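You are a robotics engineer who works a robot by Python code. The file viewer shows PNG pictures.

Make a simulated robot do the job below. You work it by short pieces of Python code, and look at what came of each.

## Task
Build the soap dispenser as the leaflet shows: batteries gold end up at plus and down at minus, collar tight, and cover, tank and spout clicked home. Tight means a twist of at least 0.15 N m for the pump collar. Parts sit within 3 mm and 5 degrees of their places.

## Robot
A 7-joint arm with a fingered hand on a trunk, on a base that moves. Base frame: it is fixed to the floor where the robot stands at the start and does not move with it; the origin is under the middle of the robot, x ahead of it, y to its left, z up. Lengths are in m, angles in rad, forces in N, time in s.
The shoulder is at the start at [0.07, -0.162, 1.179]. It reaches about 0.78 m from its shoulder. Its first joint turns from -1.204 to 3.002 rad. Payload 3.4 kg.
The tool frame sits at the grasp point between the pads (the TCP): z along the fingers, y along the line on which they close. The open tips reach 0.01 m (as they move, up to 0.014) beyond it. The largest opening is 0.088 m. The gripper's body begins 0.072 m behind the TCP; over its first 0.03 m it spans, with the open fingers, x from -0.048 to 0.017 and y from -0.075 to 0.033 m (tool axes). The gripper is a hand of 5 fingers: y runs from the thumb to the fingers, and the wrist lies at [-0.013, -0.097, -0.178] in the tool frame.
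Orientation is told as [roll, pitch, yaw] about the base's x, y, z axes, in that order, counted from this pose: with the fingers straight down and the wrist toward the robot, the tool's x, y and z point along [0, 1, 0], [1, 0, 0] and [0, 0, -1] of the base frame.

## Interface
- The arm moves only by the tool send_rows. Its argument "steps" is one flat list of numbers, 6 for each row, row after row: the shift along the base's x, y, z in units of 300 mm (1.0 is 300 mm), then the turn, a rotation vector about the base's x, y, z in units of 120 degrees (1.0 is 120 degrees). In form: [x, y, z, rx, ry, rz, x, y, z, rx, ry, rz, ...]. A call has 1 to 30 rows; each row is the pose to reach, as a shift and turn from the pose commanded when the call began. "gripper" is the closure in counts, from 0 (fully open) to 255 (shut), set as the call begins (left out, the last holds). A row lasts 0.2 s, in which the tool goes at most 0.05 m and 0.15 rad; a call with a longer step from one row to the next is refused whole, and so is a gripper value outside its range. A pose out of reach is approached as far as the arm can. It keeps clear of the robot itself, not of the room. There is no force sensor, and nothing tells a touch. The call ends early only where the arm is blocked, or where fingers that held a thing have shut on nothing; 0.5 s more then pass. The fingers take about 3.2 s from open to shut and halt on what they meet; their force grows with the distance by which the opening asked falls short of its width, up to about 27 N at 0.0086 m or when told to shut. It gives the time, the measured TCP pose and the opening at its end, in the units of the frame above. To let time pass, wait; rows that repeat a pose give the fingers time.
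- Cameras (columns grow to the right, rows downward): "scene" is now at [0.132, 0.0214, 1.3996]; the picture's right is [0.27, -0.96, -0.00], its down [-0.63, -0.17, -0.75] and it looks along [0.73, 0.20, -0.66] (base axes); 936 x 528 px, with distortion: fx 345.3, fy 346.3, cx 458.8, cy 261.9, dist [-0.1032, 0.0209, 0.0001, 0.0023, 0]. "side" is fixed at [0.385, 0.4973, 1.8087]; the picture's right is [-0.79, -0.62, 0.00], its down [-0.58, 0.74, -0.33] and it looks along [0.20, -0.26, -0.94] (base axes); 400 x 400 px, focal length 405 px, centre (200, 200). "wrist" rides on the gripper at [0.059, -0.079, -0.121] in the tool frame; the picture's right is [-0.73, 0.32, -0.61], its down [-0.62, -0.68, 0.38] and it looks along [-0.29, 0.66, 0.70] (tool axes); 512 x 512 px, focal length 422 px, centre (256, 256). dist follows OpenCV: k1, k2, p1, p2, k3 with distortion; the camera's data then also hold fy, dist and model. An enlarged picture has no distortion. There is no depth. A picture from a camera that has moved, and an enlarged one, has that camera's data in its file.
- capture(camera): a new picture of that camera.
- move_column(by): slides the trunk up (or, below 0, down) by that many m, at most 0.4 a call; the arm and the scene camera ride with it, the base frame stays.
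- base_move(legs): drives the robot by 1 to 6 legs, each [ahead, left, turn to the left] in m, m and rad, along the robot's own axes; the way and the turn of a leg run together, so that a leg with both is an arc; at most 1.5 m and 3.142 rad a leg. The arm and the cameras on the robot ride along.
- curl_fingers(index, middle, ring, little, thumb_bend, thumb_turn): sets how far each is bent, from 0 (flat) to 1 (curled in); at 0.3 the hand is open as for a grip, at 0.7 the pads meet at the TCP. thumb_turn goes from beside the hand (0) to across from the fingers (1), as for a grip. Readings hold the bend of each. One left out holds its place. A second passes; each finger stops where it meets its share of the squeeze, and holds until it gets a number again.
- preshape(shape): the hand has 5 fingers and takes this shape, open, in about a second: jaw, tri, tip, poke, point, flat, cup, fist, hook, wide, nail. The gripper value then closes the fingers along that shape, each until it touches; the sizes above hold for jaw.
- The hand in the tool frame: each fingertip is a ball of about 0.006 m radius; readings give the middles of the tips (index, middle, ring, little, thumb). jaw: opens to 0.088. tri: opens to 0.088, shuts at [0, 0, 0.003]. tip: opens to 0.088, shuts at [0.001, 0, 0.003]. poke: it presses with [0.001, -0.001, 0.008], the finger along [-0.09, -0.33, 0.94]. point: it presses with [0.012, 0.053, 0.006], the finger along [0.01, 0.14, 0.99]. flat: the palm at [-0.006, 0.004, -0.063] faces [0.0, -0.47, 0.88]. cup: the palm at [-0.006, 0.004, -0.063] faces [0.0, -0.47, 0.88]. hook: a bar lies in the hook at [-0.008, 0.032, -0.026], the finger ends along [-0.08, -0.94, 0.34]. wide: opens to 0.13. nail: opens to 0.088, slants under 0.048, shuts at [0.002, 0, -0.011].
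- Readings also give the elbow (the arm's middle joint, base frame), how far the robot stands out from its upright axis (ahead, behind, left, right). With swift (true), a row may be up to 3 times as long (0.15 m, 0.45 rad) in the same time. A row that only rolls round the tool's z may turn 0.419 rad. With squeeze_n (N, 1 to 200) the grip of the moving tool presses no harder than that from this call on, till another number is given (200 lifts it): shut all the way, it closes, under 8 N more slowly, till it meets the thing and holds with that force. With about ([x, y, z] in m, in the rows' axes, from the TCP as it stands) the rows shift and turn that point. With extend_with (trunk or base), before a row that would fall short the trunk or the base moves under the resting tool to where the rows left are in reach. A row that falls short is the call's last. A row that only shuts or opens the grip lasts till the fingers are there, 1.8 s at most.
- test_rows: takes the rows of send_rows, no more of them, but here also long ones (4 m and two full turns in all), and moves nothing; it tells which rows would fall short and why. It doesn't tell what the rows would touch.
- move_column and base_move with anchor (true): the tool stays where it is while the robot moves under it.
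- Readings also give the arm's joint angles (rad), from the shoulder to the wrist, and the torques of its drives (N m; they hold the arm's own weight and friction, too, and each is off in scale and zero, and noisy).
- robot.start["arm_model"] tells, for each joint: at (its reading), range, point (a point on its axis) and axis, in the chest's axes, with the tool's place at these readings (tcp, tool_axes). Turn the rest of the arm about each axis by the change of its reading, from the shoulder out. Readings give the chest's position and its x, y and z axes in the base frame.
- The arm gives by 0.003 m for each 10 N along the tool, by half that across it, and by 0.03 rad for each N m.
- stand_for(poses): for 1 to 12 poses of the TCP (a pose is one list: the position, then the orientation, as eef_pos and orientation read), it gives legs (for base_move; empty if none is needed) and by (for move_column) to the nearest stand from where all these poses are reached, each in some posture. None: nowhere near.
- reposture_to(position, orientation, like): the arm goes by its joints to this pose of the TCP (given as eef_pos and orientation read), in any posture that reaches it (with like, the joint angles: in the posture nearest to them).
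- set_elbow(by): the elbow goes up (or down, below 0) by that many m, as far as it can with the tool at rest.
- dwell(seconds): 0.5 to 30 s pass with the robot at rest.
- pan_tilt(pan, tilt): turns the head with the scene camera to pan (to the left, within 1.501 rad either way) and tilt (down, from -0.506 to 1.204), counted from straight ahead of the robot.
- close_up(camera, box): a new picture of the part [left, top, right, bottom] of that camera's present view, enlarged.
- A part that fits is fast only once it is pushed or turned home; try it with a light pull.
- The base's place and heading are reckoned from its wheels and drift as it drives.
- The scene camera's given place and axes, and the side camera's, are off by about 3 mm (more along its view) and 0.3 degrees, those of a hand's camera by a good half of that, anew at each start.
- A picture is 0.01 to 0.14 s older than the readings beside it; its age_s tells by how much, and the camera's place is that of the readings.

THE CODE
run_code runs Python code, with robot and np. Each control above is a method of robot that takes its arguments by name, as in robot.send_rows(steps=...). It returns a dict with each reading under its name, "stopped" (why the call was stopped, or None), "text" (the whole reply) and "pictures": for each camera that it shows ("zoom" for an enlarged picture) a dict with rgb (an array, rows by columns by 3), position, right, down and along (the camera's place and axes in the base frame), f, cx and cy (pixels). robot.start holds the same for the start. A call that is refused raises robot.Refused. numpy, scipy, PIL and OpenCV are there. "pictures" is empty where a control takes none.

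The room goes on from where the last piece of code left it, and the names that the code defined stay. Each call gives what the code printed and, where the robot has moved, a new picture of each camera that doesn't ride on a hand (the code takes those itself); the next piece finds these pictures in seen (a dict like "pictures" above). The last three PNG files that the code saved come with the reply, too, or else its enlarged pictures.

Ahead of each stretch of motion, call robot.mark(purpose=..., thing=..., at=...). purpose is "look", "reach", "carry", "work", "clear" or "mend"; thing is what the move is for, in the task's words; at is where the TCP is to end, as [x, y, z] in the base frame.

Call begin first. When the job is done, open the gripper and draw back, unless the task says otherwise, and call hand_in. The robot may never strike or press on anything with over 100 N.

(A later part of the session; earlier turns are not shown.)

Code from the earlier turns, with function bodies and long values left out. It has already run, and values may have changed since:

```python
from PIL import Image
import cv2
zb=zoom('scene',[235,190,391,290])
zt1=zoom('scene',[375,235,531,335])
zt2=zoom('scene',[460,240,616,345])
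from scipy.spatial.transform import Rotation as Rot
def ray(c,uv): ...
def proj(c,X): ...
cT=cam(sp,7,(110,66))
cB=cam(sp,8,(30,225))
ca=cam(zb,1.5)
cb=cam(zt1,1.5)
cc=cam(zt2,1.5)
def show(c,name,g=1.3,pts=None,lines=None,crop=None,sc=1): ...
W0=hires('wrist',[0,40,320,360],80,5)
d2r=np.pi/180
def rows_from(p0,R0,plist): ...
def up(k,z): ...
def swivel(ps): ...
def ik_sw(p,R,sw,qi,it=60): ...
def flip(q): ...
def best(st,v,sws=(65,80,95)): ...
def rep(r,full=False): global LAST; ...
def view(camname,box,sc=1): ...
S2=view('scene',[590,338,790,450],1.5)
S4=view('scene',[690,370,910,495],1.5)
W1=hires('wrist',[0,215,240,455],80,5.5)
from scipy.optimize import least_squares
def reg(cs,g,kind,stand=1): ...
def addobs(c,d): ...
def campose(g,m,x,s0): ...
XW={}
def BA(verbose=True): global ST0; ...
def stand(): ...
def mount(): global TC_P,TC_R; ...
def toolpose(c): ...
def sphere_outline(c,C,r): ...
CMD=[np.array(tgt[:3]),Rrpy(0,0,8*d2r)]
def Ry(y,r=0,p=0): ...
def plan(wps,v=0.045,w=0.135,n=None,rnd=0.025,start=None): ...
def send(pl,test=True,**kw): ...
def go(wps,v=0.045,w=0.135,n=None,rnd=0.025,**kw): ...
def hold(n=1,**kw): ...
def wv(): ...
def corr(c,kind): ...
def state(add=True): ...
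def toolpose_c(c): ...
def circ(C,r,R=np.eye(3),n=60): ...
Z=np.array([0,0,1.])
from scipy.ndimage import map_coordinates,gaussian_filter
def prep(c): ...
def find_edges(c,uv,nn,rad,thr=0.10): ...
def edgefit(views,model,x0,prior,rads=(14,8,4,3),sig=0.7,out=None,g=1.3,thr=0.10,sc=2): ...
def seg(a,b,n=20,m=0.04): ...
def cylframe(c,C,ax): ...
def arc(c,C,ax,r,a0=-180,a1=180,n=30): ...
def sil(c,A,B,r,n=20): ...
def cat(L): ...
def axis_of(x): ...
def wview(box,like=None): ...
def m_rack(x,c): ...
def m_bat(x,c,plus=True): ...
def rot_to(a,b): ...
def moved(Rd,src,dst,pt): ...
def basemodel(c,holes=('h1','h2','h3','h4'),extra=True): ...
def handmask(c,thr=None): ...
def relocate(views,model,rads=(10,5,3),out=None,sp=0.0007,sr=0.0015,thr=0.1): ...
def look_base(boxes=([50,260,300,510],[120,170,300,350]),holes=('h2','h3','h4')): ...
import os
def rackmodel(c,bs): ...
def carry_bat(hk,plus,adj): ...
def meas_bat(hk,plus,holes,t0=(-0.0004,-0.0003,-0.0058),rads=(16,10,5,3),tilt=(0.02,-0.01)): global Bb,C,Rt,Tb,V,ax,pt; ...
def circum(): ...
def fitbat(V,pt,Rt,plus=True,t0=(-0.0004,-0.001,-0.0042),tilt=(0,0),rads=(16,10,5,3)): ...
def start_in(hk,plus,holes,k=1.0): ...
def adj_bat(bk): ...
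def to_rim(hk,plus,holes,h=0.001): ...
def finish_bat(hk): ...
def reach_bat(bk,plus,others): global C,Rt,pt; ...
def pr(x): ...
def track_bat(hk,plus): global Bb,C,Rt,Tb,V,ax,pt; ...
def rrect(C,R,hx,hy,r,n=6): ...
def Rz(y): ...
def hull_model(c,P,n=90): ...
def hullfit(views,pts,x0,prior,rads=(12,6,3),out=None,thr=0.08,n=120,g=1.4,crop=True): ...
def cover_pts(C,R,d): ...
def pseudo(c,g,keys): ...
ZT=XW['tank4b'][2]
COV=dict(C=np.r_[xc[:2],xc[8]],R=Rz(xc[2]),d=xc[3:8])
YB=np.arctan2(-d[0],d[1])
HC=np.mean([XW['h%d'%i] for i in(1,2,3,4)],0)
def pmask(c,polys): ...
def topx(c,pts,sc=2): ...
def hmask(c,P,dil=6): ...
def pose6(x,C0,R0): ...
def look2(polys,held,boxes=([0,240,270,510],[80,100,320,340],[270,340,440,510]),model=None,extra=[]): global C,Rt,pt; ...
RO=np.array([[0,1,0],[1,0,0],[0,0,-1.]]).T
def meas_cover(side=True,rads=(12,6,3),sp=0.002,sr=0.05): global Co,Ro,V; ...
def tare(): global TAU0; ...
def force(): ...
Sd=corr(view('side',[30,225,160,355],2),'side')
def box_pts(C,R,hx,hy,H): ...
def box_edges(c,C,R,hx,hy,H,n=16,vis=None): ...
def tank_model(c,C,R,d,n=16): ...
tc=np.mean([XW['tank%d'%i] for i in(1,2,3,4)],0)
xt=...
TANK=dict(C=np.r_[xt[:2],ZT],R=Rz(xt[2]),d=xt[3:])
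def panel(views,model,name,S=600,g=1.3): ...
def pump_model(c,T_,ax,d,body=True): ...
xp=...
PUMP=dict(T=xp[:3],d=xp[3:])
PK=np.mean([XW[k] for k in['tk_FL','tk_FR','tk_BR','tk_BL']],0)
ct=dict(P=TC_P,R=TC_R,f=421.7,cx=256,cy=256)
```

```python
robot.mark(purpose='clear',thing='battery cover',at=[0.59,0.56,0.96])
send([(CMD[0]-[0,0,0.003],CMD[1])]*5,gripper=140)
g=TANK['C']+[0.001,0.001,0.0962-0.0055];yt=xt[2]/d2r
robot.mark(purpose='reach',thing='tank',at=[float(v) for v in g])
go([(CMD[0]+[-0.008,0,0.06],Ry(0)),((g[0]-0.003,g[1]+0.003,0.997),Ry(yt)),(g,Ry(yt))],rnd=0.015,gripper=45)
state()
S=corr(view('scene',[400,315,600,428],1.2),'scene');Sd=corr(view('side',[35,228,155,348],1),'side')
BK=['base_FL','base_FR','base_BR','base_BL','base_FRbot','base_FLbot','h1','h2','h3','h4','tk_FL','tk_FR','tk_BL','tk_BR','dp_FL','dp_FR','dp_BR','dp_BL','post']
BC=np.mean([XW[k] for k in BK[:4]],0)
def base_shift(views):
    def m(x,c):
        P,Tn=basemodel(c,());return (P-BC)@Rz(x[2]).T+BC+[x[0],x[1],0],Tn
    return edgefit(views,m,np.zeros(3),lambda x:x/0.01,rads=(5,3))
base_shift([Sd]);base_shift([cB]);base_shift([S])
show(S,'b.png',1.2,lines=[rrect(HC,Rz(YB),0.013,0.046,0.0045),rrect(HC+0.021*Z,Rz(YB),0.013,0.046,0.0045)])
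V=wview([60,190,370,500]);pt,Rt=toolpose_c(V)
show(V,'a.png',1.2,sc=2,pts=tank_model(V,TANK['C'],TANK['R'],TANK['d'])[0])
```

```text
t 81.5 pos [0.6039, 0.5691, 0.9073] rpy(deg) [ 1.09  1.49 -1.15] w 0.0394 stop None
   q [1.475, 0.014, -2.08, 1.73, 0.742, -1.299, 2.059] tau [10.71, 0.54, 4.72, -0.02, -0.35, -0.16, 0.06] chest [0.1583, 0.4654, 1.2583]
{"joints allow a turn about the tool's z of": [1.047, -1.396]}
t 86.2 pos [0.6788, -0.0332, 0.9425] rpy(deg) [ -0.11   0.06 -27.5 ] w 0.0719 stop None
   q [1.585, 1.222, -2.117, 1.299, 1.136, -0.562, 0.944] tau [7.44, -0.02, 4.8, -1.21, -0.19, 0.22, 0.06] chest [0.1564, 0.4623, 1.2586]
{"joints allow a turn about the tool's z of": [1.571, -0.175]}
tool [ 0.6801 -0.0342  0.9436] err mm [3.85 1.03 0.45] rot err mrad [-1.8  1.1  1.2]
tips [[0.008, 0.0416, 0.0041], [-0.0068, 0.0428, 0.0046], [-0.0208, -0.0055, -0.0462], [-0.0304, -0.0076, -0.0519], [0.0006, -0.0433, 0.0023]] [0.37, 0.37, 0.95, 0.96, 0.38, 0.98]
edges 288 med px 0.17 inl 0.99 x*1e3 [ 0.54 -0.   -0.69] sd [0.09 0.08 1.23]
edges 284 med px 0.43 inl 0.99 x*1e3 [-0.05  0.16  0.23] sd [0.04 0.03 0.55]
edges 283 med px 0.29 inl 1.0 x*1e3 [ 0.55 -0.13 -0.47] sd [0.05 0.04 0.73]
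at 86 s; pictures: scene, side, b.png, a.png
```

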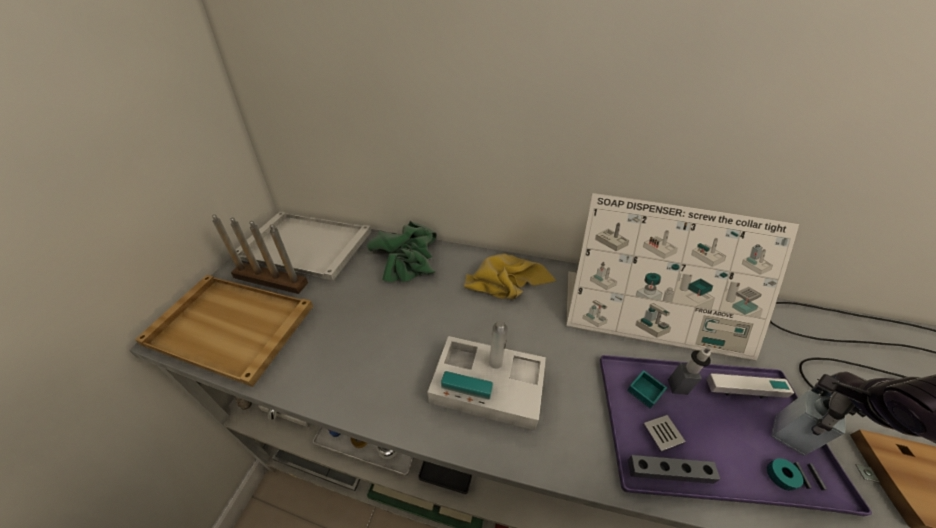

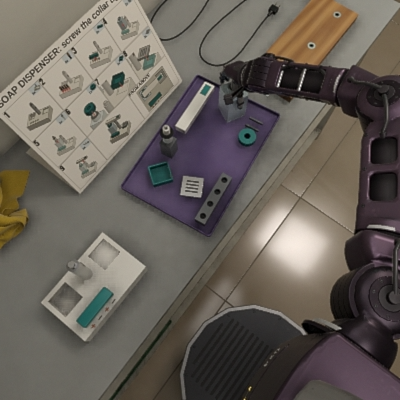

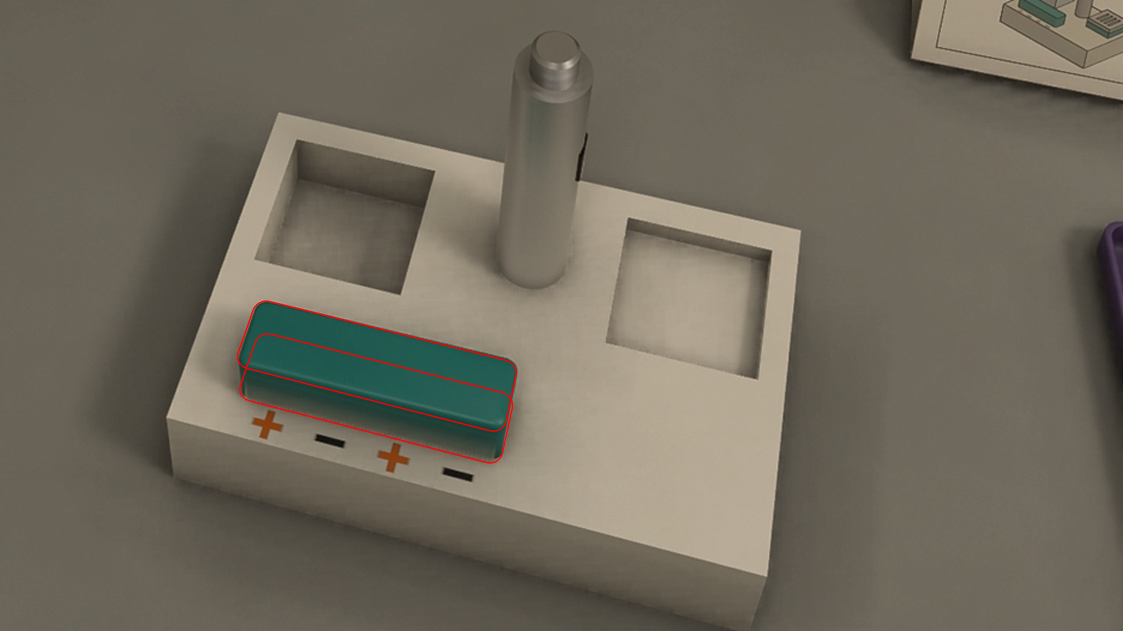

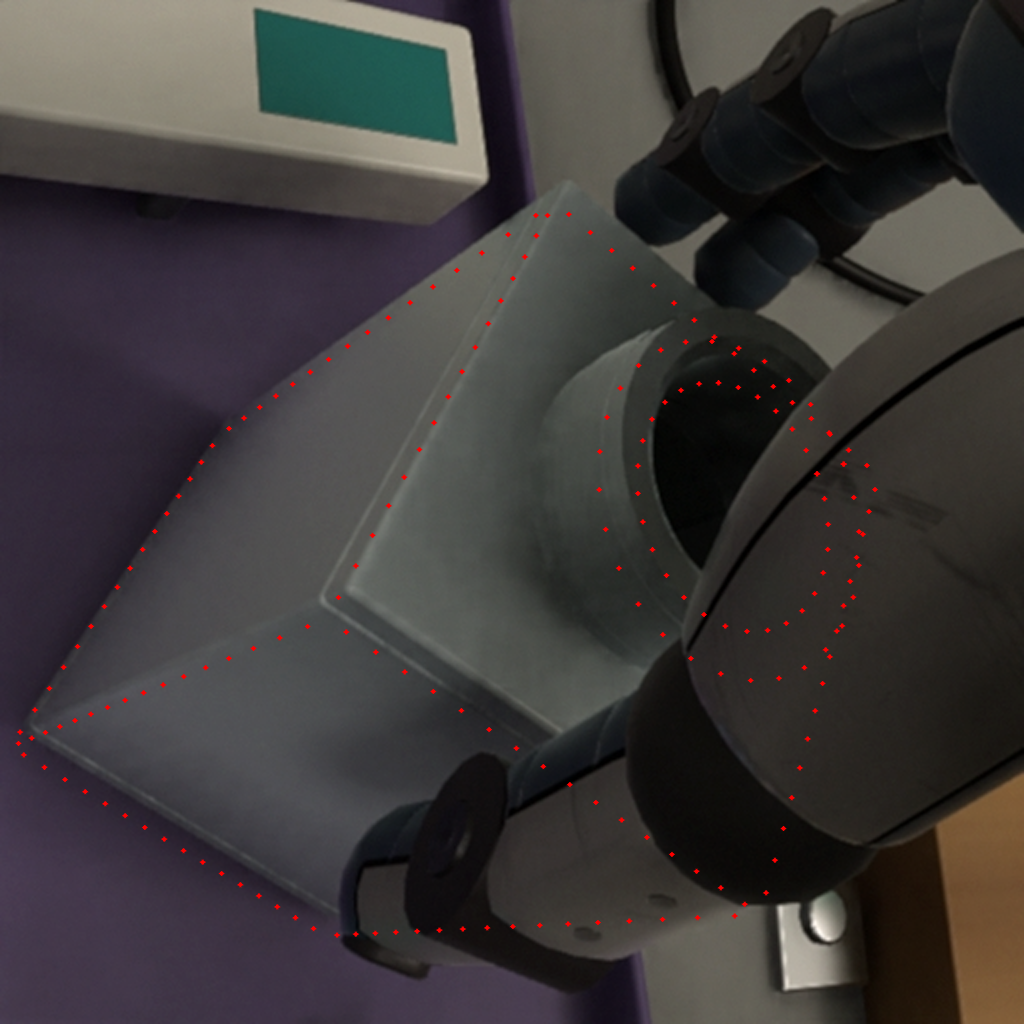

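```python
W8=V;reg([W8],'w8','wrist')
addobs(W8,{k:(u/2,v/2) for k,(u,v) in {'patch_BL':(254,8),'patch_FL':(260,110),'patch_BR':(446,48),'patch_FR':(457,144),'tank1':(569,175),'tank4':(351,590),'tank4b':(23,728)}.items()})
old=dict(XW);BA();print(mount());print('shift',(XW['h1']-old['h1'])*1e3,(XW['tank4']-old['tank4'])*1e3)
PUMP['T']=PUMP['T']+XW['pump_top']-old['pump_top'];TANK['C']=TANK['C']+XW['tank3']-old['tank3'];ZT=XW['tank4b'][2]
BSH=np.array([0.0006,-0.00015,-0.0009])
def setbase():
    global XB,BC,PK,HC,DK,YB
    BC=np.mean([XW[k] for k in BK[:4]],0);XB={k:Rz(BSH[2])@(XW[k]-BC)+BC+[BSH[0],BSH[1],0] for k in BK}
    PK=np.mean([XB[k] for k in['tk_FL','tk_FR','tk_BR','tk_BL']],0);DK=np.mean([XB[k] for k in['dp_FL','dp_FR','dp_BR','dp_BL']],0);HC=np.mean([XB['h%d'%i] for i in(1,2,3,4)],0)
    d=XB['base_FL']-XB['base_FR']+XB['base_BL']-XB['base_BR'];YB=np.arctan2(-d[0],d[1]);print('PK',PK,'DK',DK,'post',XB['post'],'yaw',YB/d2r)
setbase()
def basemodel(c,holes=(),parts=('tk','dp')):
    cs=['base_FL','base_FR','base_BR','base_BL'];E=[seg(XB[cs[i]],XB[cs[(i+1)%4]],50) for i in range(4)]
    for p in parts:
        L=[p+s for s in('_FL','_FR','_BR','_BL')];E+=[seg(XB[L[i]],XB[L[(i+1)%4]],16) for i in range(4)]
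    return cat(E)
pt,Rt=toolpose_c(W8);print(pt,(pt-CMD[0])*1e3,'tank top centre in tool',Rt.T@(TANK['C']+0.0962*Z-pt))
show(W8,'a.png',1.2,sc=2,pts=tank_model(W8,TANK['C'],TANK['R'],TANK['d'])[0])
tips=[pt+Rt@np.array(f) for f in LAST['fingertips']]
S=corr(view('scene',[755,365,911,453],1.5),'scene');show(S,'b.png',1.6,lines=[sphere_outline(S,tips[i],0.006) for i in range(5)],pts=[XW[k] for k in['tank1','tank4','tank4b']])
```

```text
rms mm 0.31361359523596716 worst [('rackFRb', 'side', 1.59), ('tank4b', 'side', 1.47), ('tank4b', 's1', 1.08), ('stand_FR', 'side', 0.98), ('rackFR', 's0', 0.97)]
scene [-3.03  2.19  1.24  5.29 -3.16 -2.56] +- [0.82 1.43 1.43 1.11 0.99 0.88]
wrist [ 0.72 -0.63  1.47  0.18 -1.98  0.06] +- [1.13 0.87 1.37 1.16 1.25 1.19]
side [ 2.81  0.32  0.11  2.4  -2.21 -1.5 ] +- [1.61 1.46 1.89 1.34 1.47 1.32]
st0 [-0.0077 -0.011  -0.0039]
   side [ 0.  0.  0.  0. -0. -0.]
   s0 [0.01 0.04 0.18 0.05 0.11 0.12]
   w0 [ 0.66 -0.31 -0.92  0.4  -1.57  0.  ]
   s1 [-0.19 -0.07 -0.24  0.2   0.07  0.09]
   w1 [-0.28  0.23 -0.31 -1.03 -1.38 -0.81]
   w2 [ 0.33 -0.23  0.86  0.42  1.41 -0.31]
   s2 [ 0.12  0.07  0.06 -0.17 -0.22 -0.25]
   w3 [ 0.29 -1.13  0.07  0.31 -0.71  0.32]
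   w5 [ 0.03  0.05 -0.11 -0.33 -0.13 -0.42]
   w6 [-0.49  0.27 -0.54 -0.44 -0.52  0.4 ]
   w7 [ 0.63 -0.15  0.42 -0.01  0.92 -0.54]
   w8 [-1.09  1.19  0.61  0.76  1.09  1.38]
pt sd [0.8777 0.8114 1.8517]
(array([ 0.0584, -0.0791, -0.1203]), array([0.0007, 0.0008, 0.0008]))
shift [-0.2253 -1.3386  0.3236] [ 0.9564 -1.6697  0.479 ]
PK [0.6699 0.5941 0.8913] DK [0.6707 0.4662 0.8913] post [0.6707 0.5243 1.0108] yaw 0.3373617469857559
[ 0.6795 -0.034   0.9422] [ 3.21    1.2138 -1.0127] tank top centre in tool [-0.0049 -0.0012 -0.007 ]
at 86 s; pictures: a.png, b.png
```

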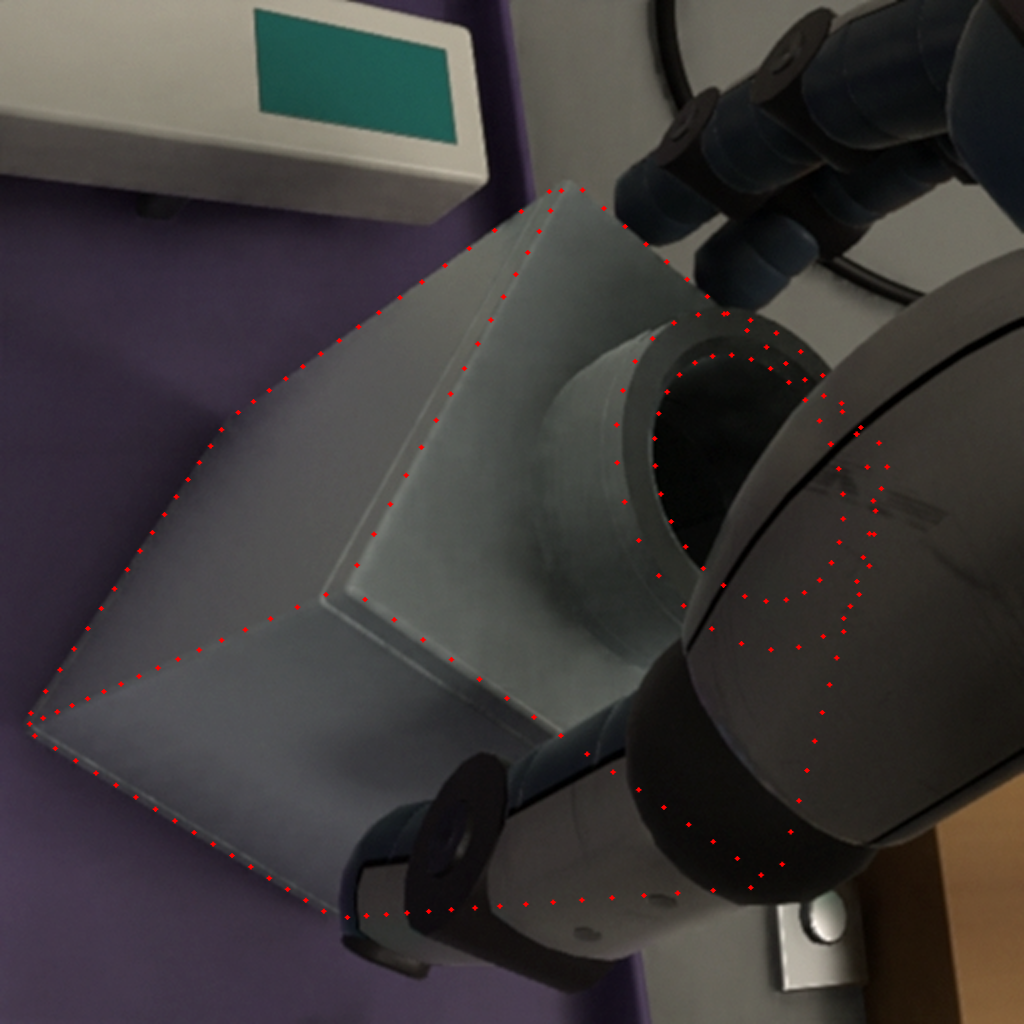

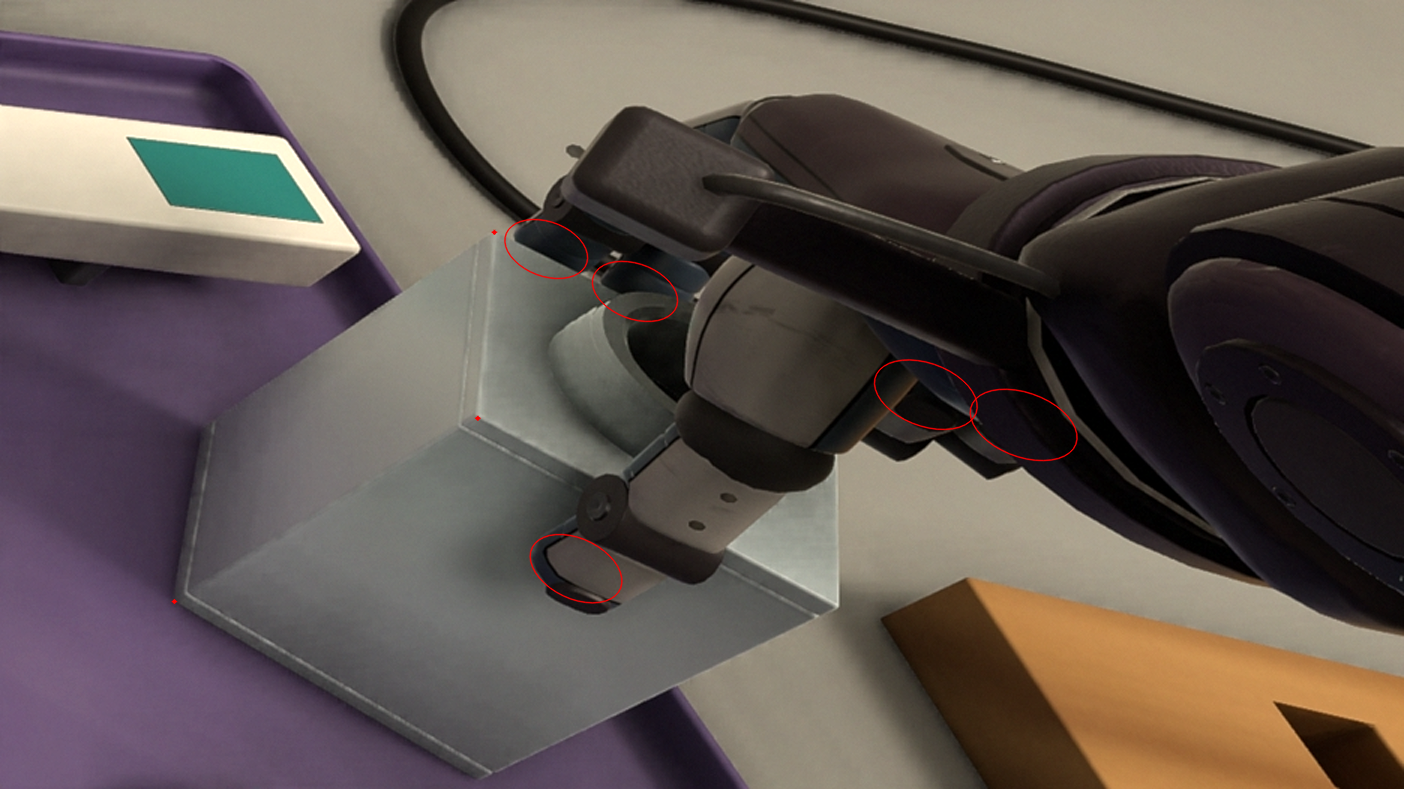

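```python
p1=CMD[0]+Rt@np.array([-0.004,0.0008,0.0003])
send([(p1,CMD[1])]*8,gripper=255,squeeze_n=22)
state()
V=wview([60,190,370,500]);show(V,'a.png',1.3,sc=2,pts=tank_model(V,TANK['C'],TANK['R'],TANK['d'])[0])
```

```text
t 88.2 pos [0.6776, -0.0371, 0.9442] rpy(deg) [ -0.11   0.11 -27.5 ] w 0.0439 stop None
   q [1.585, 1.232, -2.115, 1.295, 1.147, -0.559, 0.925] tau [7.77, 0.37, 4.66, -1.18, -0.16, 0.36, 0.06] chest [0.1563, 0.4623, 1.2586]
{"joints allow a turn about the tool's z of": [1.571, -0.175]}
tool [ 0.6762 -0.0369  0.9422] err mm [ 1.08  2.16 -0.69] rot err mrad [-2.4  3.1  0.3]
tips [[0.0071, 0.0311, 0.0034], [-0.0066, 0.0312, 0.0032], [-0.0214, -0.0063, -0.0519], [-0.0299, -0.007, -0.057], [0.0, -0.0287, 0.003]] [0.47, 0.47, 0.99, 1.0, 0.54, 1.0]
at 88 s; pictures: scene, side, a.png
```

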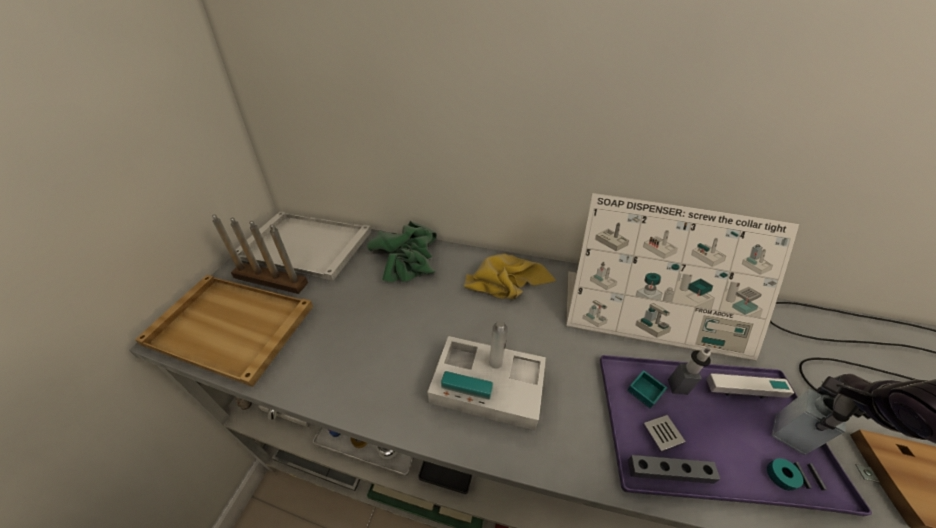

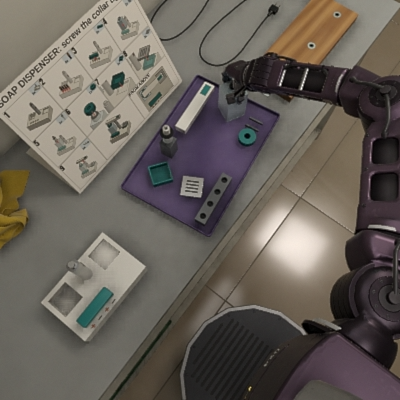

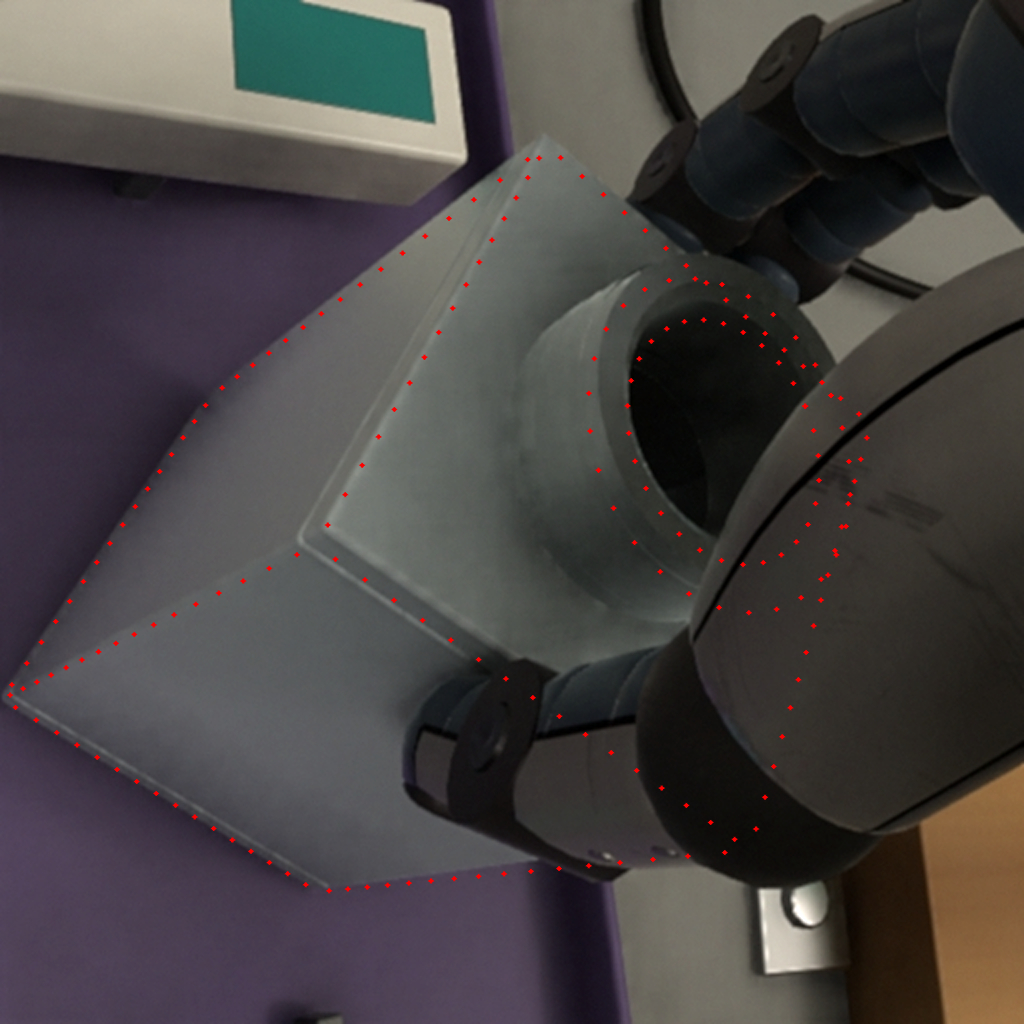

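```python
robot.mark(purpose='carry',thing='tank into its pocket',at=[float(PK[0]),float(PK[1]),0.955])
yb=YB/d2r
pl=plan([(CMD[0]+[-0.003,0.002,0.075],CMD[1]),((0.59,0.30,1.028),Ry(-10)),((0.595,PK[1]+0.004,1.028),Ry(yb)),((PK[0]-0.002,PK[1],1.022),Ry(yb)),((PK[0]-0.002,PK[1],0.992),Ry(yb))],rnd=0.022)
print(len(pl),[np.round(p,3) for p,_ in pl[-8:]])
send(pl);state()
V=wview([0,100,400,500]);show(V,'a.png',1.3,sc=2,pts=[XB[k] for k in ['tk_FL','tk_BL','base_FL','base_BL','tk_FR']])
Sd=corr(view('side',[20,250,110,340],2),'side');show(Sd,'b.png',1.3)
S=corr(view('scene',[385,290,541,378],1.2),'scene');show(S,'c.png',1.3)
```

```text
20 [array([0.592, 0.427, 1.028]), array([0.593, 0.472, 1.028]), array([0.594, 0.517, 1.028]), array([0.595, 0.561, 1.028]), array([0.615, 0.597, 1.026]), array([0.654, 0.595, 1.021]), array([0.668, 0.594, 1.002]), array([0.668, 0.594, 0.992])]
t 93.4 pos [0.6681, 0.5932, 0.9912] rpy(deg) [-0.06 -0.11  0.23] w 0.0439 stop None
   q [1.644, -0.03, -1.979, 1.548, 0.965, -1.234, 1.805] tau [11.52, 1.54, 5.06, -0.89, -0.51, -0.1, 0.09] chest [0.1583, 0.4661, 1.2605]
{"joints allow a turn about the tool's z of": [0.873, -1.047]}
tool [0.6678 0.5925 0.9903] err mm [-0.04 -1.65 -1.67] rot err mrad [ 0.2 -1.8 -2.8]
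tips [[0.0071, 0.0311, 0.0034], [-0.0077, 0.0306, 0.0032], [-0.0207, -0.0045, -0.0547], [-0.0308, -0.0039, -0.0588], [0.0, -0.0287, 0.003]] [0.47, 0.47, 1.0, 1.0, 0.54, 1.0]
at 93 s; pictures: scene, side, a.png, b.png, c.png
```

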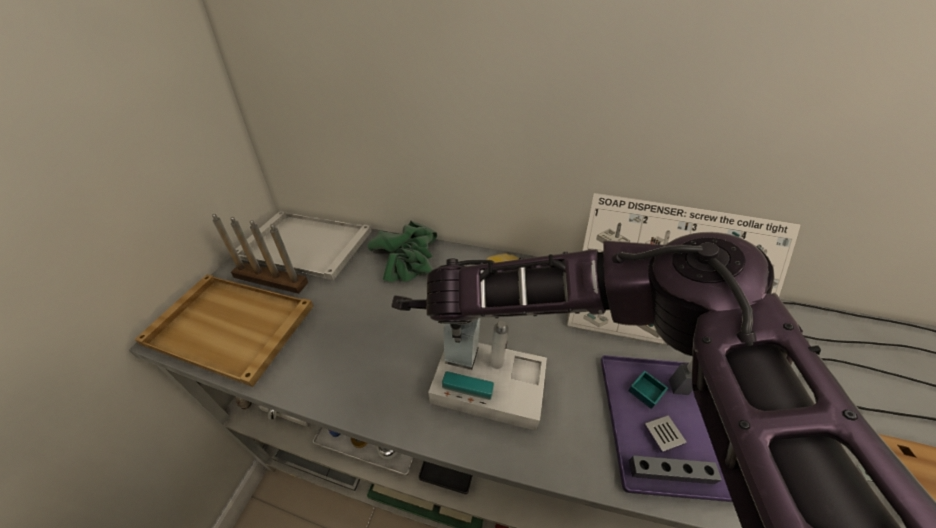

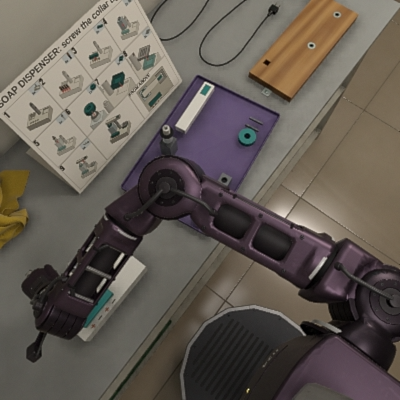

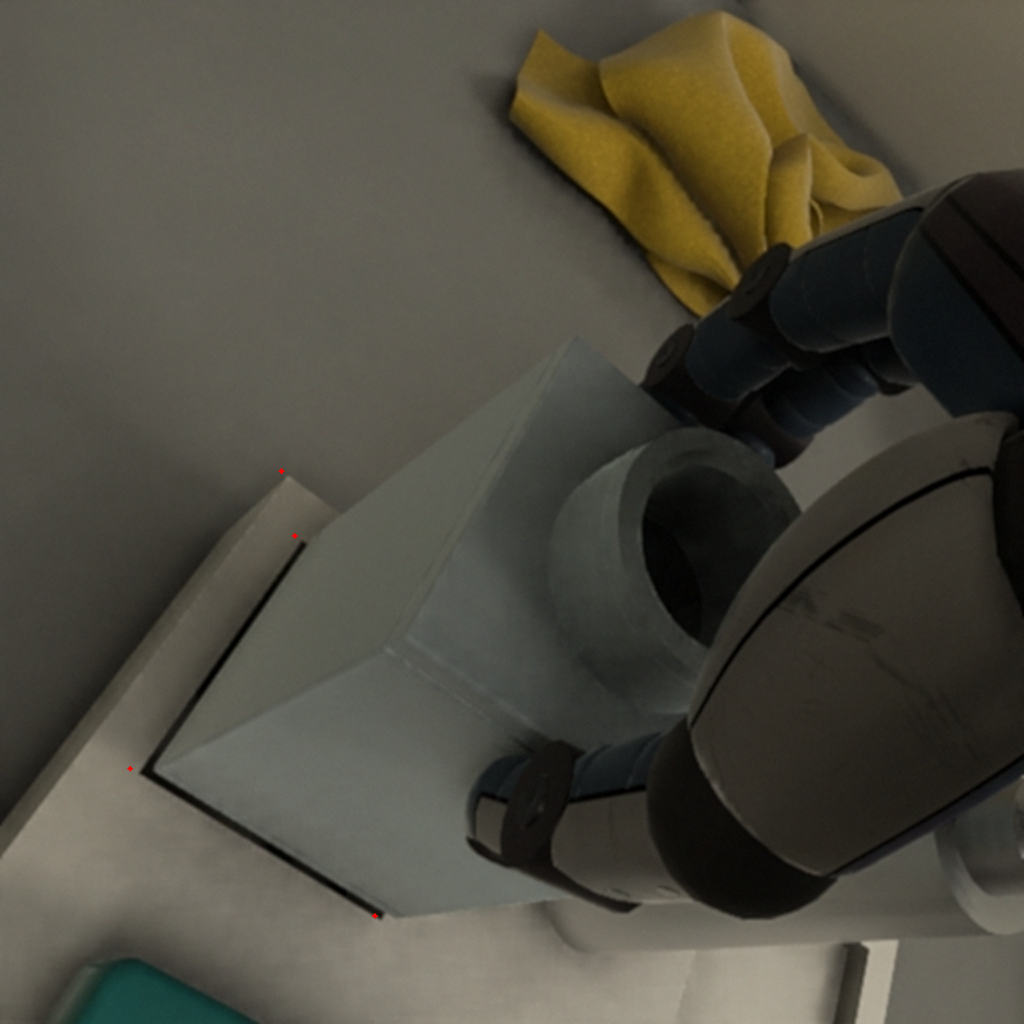

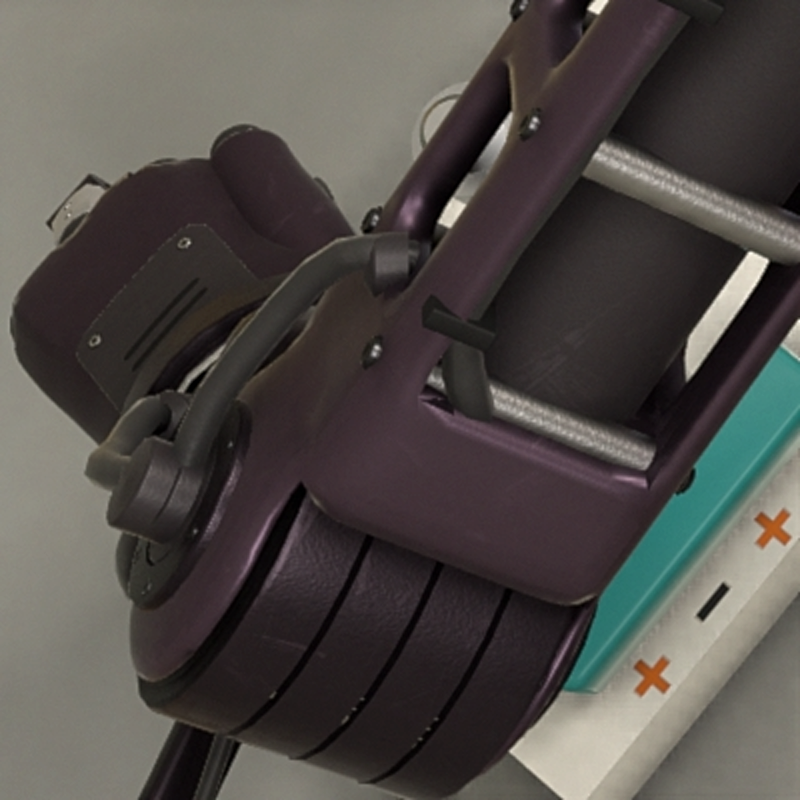

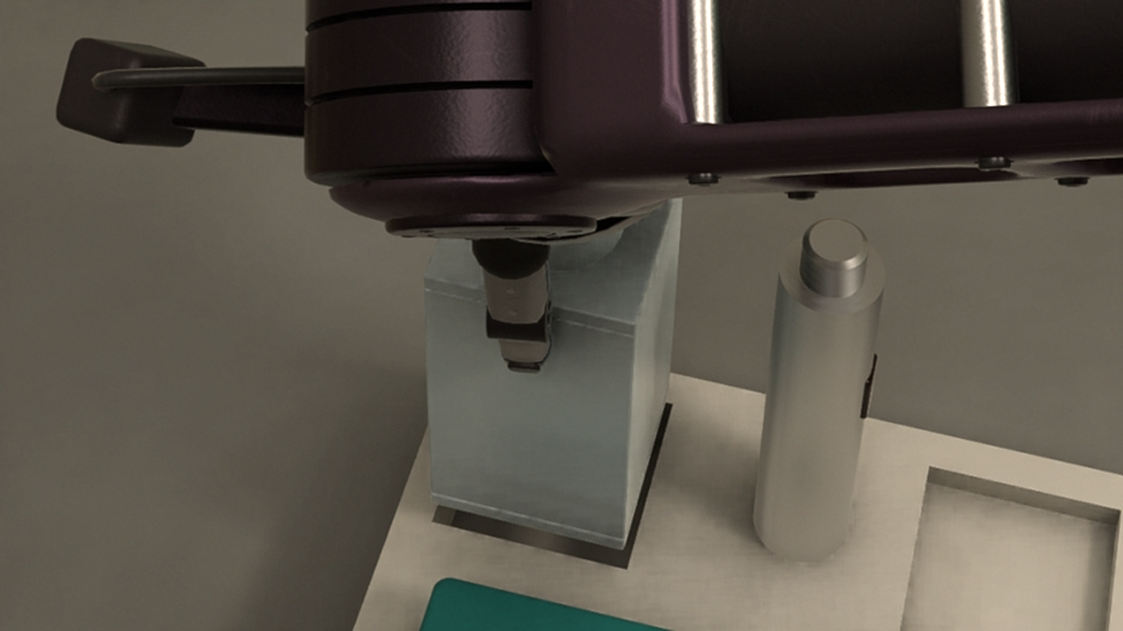

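```python
def pnp(c,obs,sp=0.001,sr=0.002):
    P0=c['P'].copy();R0=c['R'].copy();X=np.array([a for a,_ in obs]);U=np.array([b for _,b in obs],float)
    def mk(x): return dict(c,P=P0+x[:3],R=R0@Rot.from_rotvec(x[3:]).as_matrix().T)
    x=least_squares(lambda x:np.r_[(proj(mk(x),X)-U).ravel()/0.7,x[:3]/sp,x[3:]/sr],np.zeros(6),x_scale=1e-3).x
    c.update(mk(x));print('pnp',np.round(x*1e3,2),'res',np.abs(proj(c,X)-U).max())
pnp(V,[(XB[k],np.array(u)/2) for k,u in {'base_BL':(289,475),'tk_BL':(302,541),'tk_FL':(138,772),'tk_FR':(382,920)}.items()])
pt,Rt=toolpose_c(V);C=V
thumb=topx(V,[(800,505),(720,600),(680,725),(560,735),(465,770),(462,850),(620,918),(760,922),(840,885),(1024,775),(1024,400),(900,430)])
fing=topx(V,[(1024,160),(925,190),(760,240),(635,380),(700,425),(780,475),(1024,420)])
TD=TANK['d'].copy();TD[2]=0.111
def tank_pts(C_,R_): return np.vstack([box_pts(C_,R_,TD[0],TD[0],TD[1]),circ(C_+R_[:,2]*TD[2],TD[3],R_,20)])
C0=pt+Rt@np.array([0,0.001,0.089]);R0=Rt@RO
ob=[(V,1,(153/2,769/2)),(V,2,(393/2,918/2)),(V,4,(578/2,337/2)),(V,5,(408/2,638/2)),(S,1,(431,503)),(S,2,(622,551)),(S,5,(424,279)),(S,6,(636,325))]
x=least_squares(lambda x:np.concatenate([proj(c,tank_pts(*pose6(x,C0,R0))[i])-u for c,i,u in ob]),np.zeros(6),x_scale=1e-3);print(np.round(x.fun,1))
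Co,Ro=pose6(x.x,C0,R0);INH=[Rt.T@(Co-pt),Rt.T@Ro];print(INH[0],Rot.from_matrix(Ro@Rz(YB).T).as_rotvec()/d2r,Co-PK)
def post_pts(): return np.vstack([circ(XB['post']-d*Z,0.0135,n=16) for d in(0,0.1195)])
def cover_now(): return cover_pts(HC,Rz(YB),COV['d'])
def armmask(c,k=9):
    im=cv2.GaussianBlur(c['img'],(0,0),1.5).astype(int);m=((im[:,:,0]-im[:,:,1]>6)&(im[:,:,2]>=im[:,:,1]-2)&(im.sum(2)<260))|(im.sum(2)<75)
    m=cv2.morphologyEx(m.astype(np.uint8),cv2.MORPH_OPEN,np.ones((9,9),np.uint8));m=cv2.morphologyEx(m,cv2.MORPH_CLOSE,np.ones((31,31),np.uint8));return cv2.dilate(m,np.ones((2*k+1,2*k+1),np.uint8))>0
HANDP=np.array([[x,y,z] for x in(-0.01,0.01) for y,z in((-0.02,0.01),(-0.04,0.01),(-0.058,-0.03),(-0.06,-0.09),(-0.02,-0.09))])
def joint(objmodel,objpts,target,wboxes,sbox,bmodel=None,rads=(4,3),sp=0.0007,sr=0.01,extra=None,Rtg=None,dbox=None,thr=0.07,pred=None):
    """fit wrist camera, scene camera and held part together; the part starts from INH"""
    global C,pt,Rt,Co,Ro,VS
    bmodel=bmodel or basemodel;extra=[post_pts(),cover_now()] if extra is None else extra
    Vs=[wview(b) for b in wboxes];p_,R_=toolpose_c(Vs[0])
    for v in Vs:
        v['mo']=pmask(v,[thumb]);v['mask']=pmask(v,[thumb,fing])|hmask(v,p_+objpts(*INH)@R_.T,2)
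        for P in extra: v['mask']|=hmask(v,P,5)
    # coarse search of the camera shift, then edges
    best_=(-1,None)
    def score(dP):
        s=0
        for v in Vs:
            if 'gm' not in v: lg=prep(v);v['gm']=np.minimum(np.sqrt(sum(np.hypot(*np.gradient(l))**2 for l in lg)),0.6)*~v['mask']
            uv=proj(v,PB-dP)-0.5;s+=map_coordinates(v['gm'],[uv[:,1],uv[:,0]],order=1).sum()
        return s
    PB=bmodel(Vs[0])[0];gr=np.arange(-0.004,0.00401,0.00025)
    _,dP=max(((score(a*Vs[0]['R'][0]+b*Vs[0]['R'][1]),(a,b)) for a in gr for b in gr));dP=dP[0]*Vs[0]['R'][0]+dP[1]*Vs[0]['R'][1]
    for v in Vs: v['P']=v['P']+dP
    C=relocate(Vs,bmodel,rads=(4,3),sp=0.001,sr=0.002,thr=thr);pt,Rt=toolpose_c(C);print('dP',np.round(dP*1e3,1),'tool',pt,'err',np.round((pt-CMD[0])*1e3,2))
    C0=pt+Rt@INH[0];R0=Rt@INH[1];VS=list(Vs)
    for kind,box in(('scene',sbox),('side',dbox)):
        if box is None: continue
        S=corr(view(kind,box),kind);S['mo']=armmask(S)|hmask(S,pt+HANDP@Rt.T,3);S['mask']=S['mo']|hmask(S,objpts(C0,R0),2)
        for P in extra: S['mask']|=hmask(S,P,4)
        relocate([S],bmodel,rads=(4,3),sp=0.0004,sr=0.0004,thr=thr);VS.append(S)
    for v in VS: v['mask']=v['mo']
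    x=edgefit(VS,lambda x,c:objmodel(c,*pose6(x,C0,R0)),np.zeros(6),lambda x:np.r_[x[:3]/sp,x[3:]/sr],rads=rads,thr=thr)
    Co,Ro=pose6(x,C0,R0);INH[0]=Rt.T@(Co-pt);INH[1]=Rt.T@Ro
    print('in tool',INH[0],'rot vs target deg',np.round(Rot.from_matrix(Ro@(Rz(YB) if Rtg is None else Rtg).T).as_rotvec()/d2r,2),'offset mm',np.round((Co-target)*1e3,2))
    panel(VS,lambda c:cat([objmodel(c,Co,Ro),bmodel(c)]),'a.png',S=640 if len(VS)<4 else 500)
def meas_tank(**k): joint(lambda c,C_,R_:tank_model(c,C_,R_,TD,24),tank_pts,PK,([20,280,220,480],[120,215,340,435]),[400,310,556,398],**k)
meas_tank()
```

```text
pnp [-0.08  1.29 -0.13  1.11  0.16  1.2 ] res 0.5343214846977844
[-0.7  0.   1.7  0.4 -0.4 -0.7 -1.6  0.2 -0.7 -0.3  0.3  0.   0.8 -1.9  1.   1.4]
[0.0005 0.0005 0.0894] [ 0.6083  0.7863 -0.0459] [-0.0014  0.0005  0.0094]
edges 64 med px 0.1 inl 1.0 x*1e3 [ 0.04 -0.01  0.17 -0.01 -0.16  0.95] sd [0.4  0.42 0.57 1.82 1.79 1.38]
dP [ 0.   1.6 -0.6] tool [0.6679 0.5941 0.9899] err [ 0.09 -0.04 -2.1 ]
edges 204 med px 0.1 inl 0.99 x*1e3 [ 0.36  0.07 -0.32  0.11  0.05 -0.15] sd [0.24 0.23 0.25 0.34 0.33 0.34]
edges 312 med px 0.37 inl 0.88 x*1e3 [-0.27 -0.17  0.74 -4.2  -1.26  1.91] sd [0.05 0.05 0.11 0.65 0.78 1.05]
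in tool [0.0004 0.0002 0.0887] rot vs target deg [0.3  0.7  0.05] offset mm [-1.52  0.33  9.9 ]
at 93 s; pictures: a.png
```

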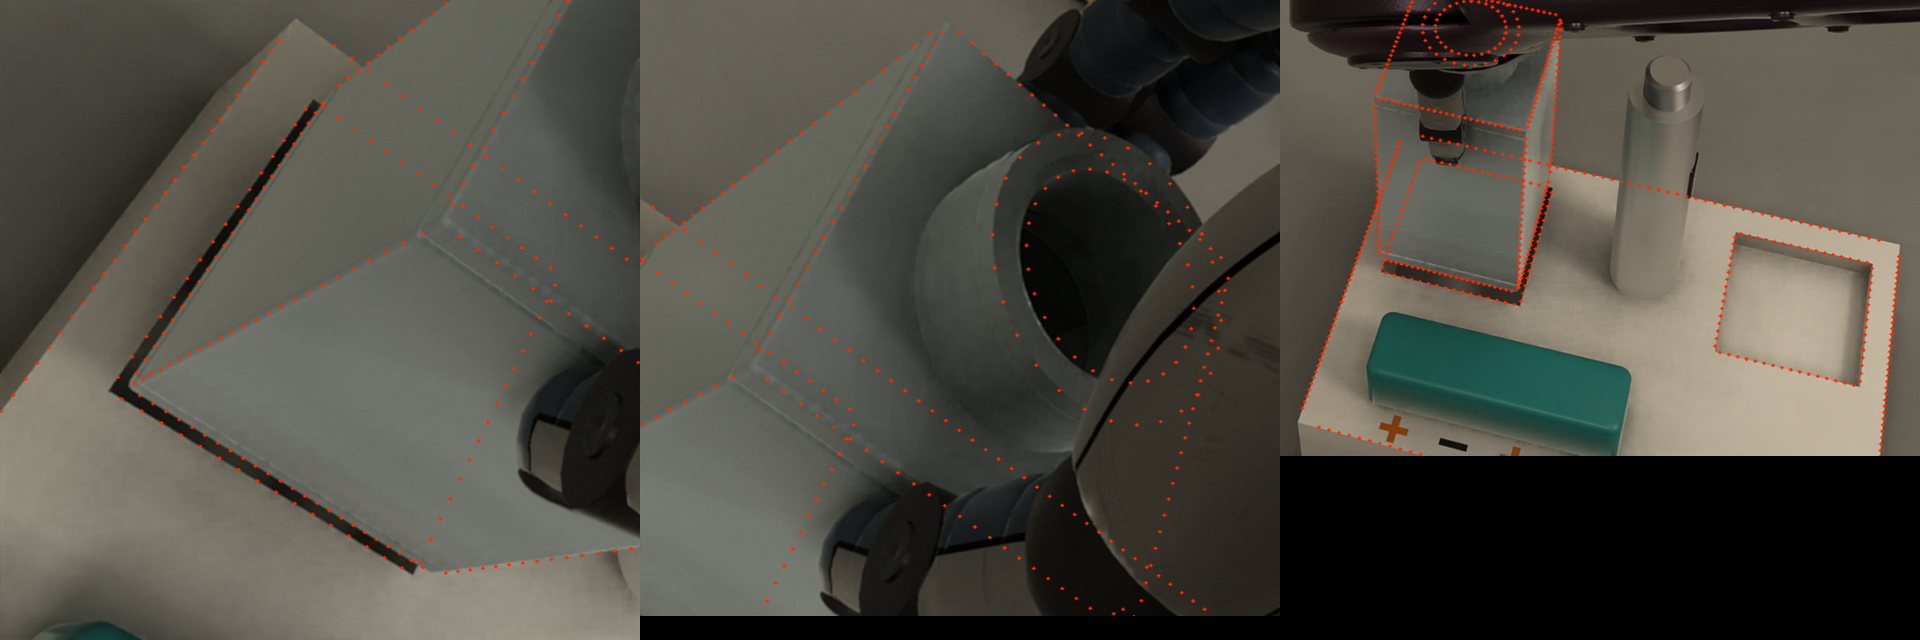

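```python
go([moved(Rz(YB)@Ro.T,Co,PK+[0,0,0.003],pt)],n=3);state();tare()
meas_tank(sp=0.0003,sr=0.003)
```

```text
t 94.2 pos [0.6678, 0.5937, 0.9837] rpy(deg) [-0.29 -0.74  0.23] w 0.0439 stop None
   q [1.606, -0.028, -1.962, 1.538, 0.922, -1.257, 1.798] tau [11.29, 0.94, 4.9, -0.62, -0.55, -0.01, 0.07] chest [0.157, 0.4672, 1.2598]
{"joints allow a turn about the tool's z of": [0.873, -1.047]}
tool [0.6686 0.5934 0.9843] err mm [ 0.29 -0.87 -0.74] rot err mrad [-0.4  0.8 -1.6]
tips [[0.0071, 0.0311, 0.0034], [-0.0077, 0.0306, 0.0032], [-0.0207, -0.0045, -0.0547], [-0.0308, -0.0039, -0.0588], [0.0, -0.0287, 0.003]] [0.47, 0.47, 1.0, 1.0, 0.54, 1.0]
edges 64 med px 0.14 inl 1.0 x*1e3 [ 0.03  0.03 -0.22  0.05  0.03  0.55] sd [0.39 0.41 0.55 1.82 1.79 1.37]
dP [-0.1  0.7 -0.4] tool [0.6686 0.5942 0.9838] err [ 0.27 -0.09 -1.32]
edges 197 med px 0.15 inl 0.97 x*1e3 [ 0.23  0.05 -0.74  0.06  0.27 -0.1 ] sd [0.24 0.23 0.25 0.34 0.33 0.35]
edges 299 med px 0.47 inl 0.79 x*1e3 [-0.14  0.19  0.35  1.01 -0.92  0.61] sd [0.06 0.05 0.11 0.67 0.82 1.01]
in tool [0.0005 0.0001 0.0883] rot vs target deg [0.03 0.11 0.08] offset mm [-0.2   0.08  4.12]
at 94 s; pictures: scene, side, a.png
```

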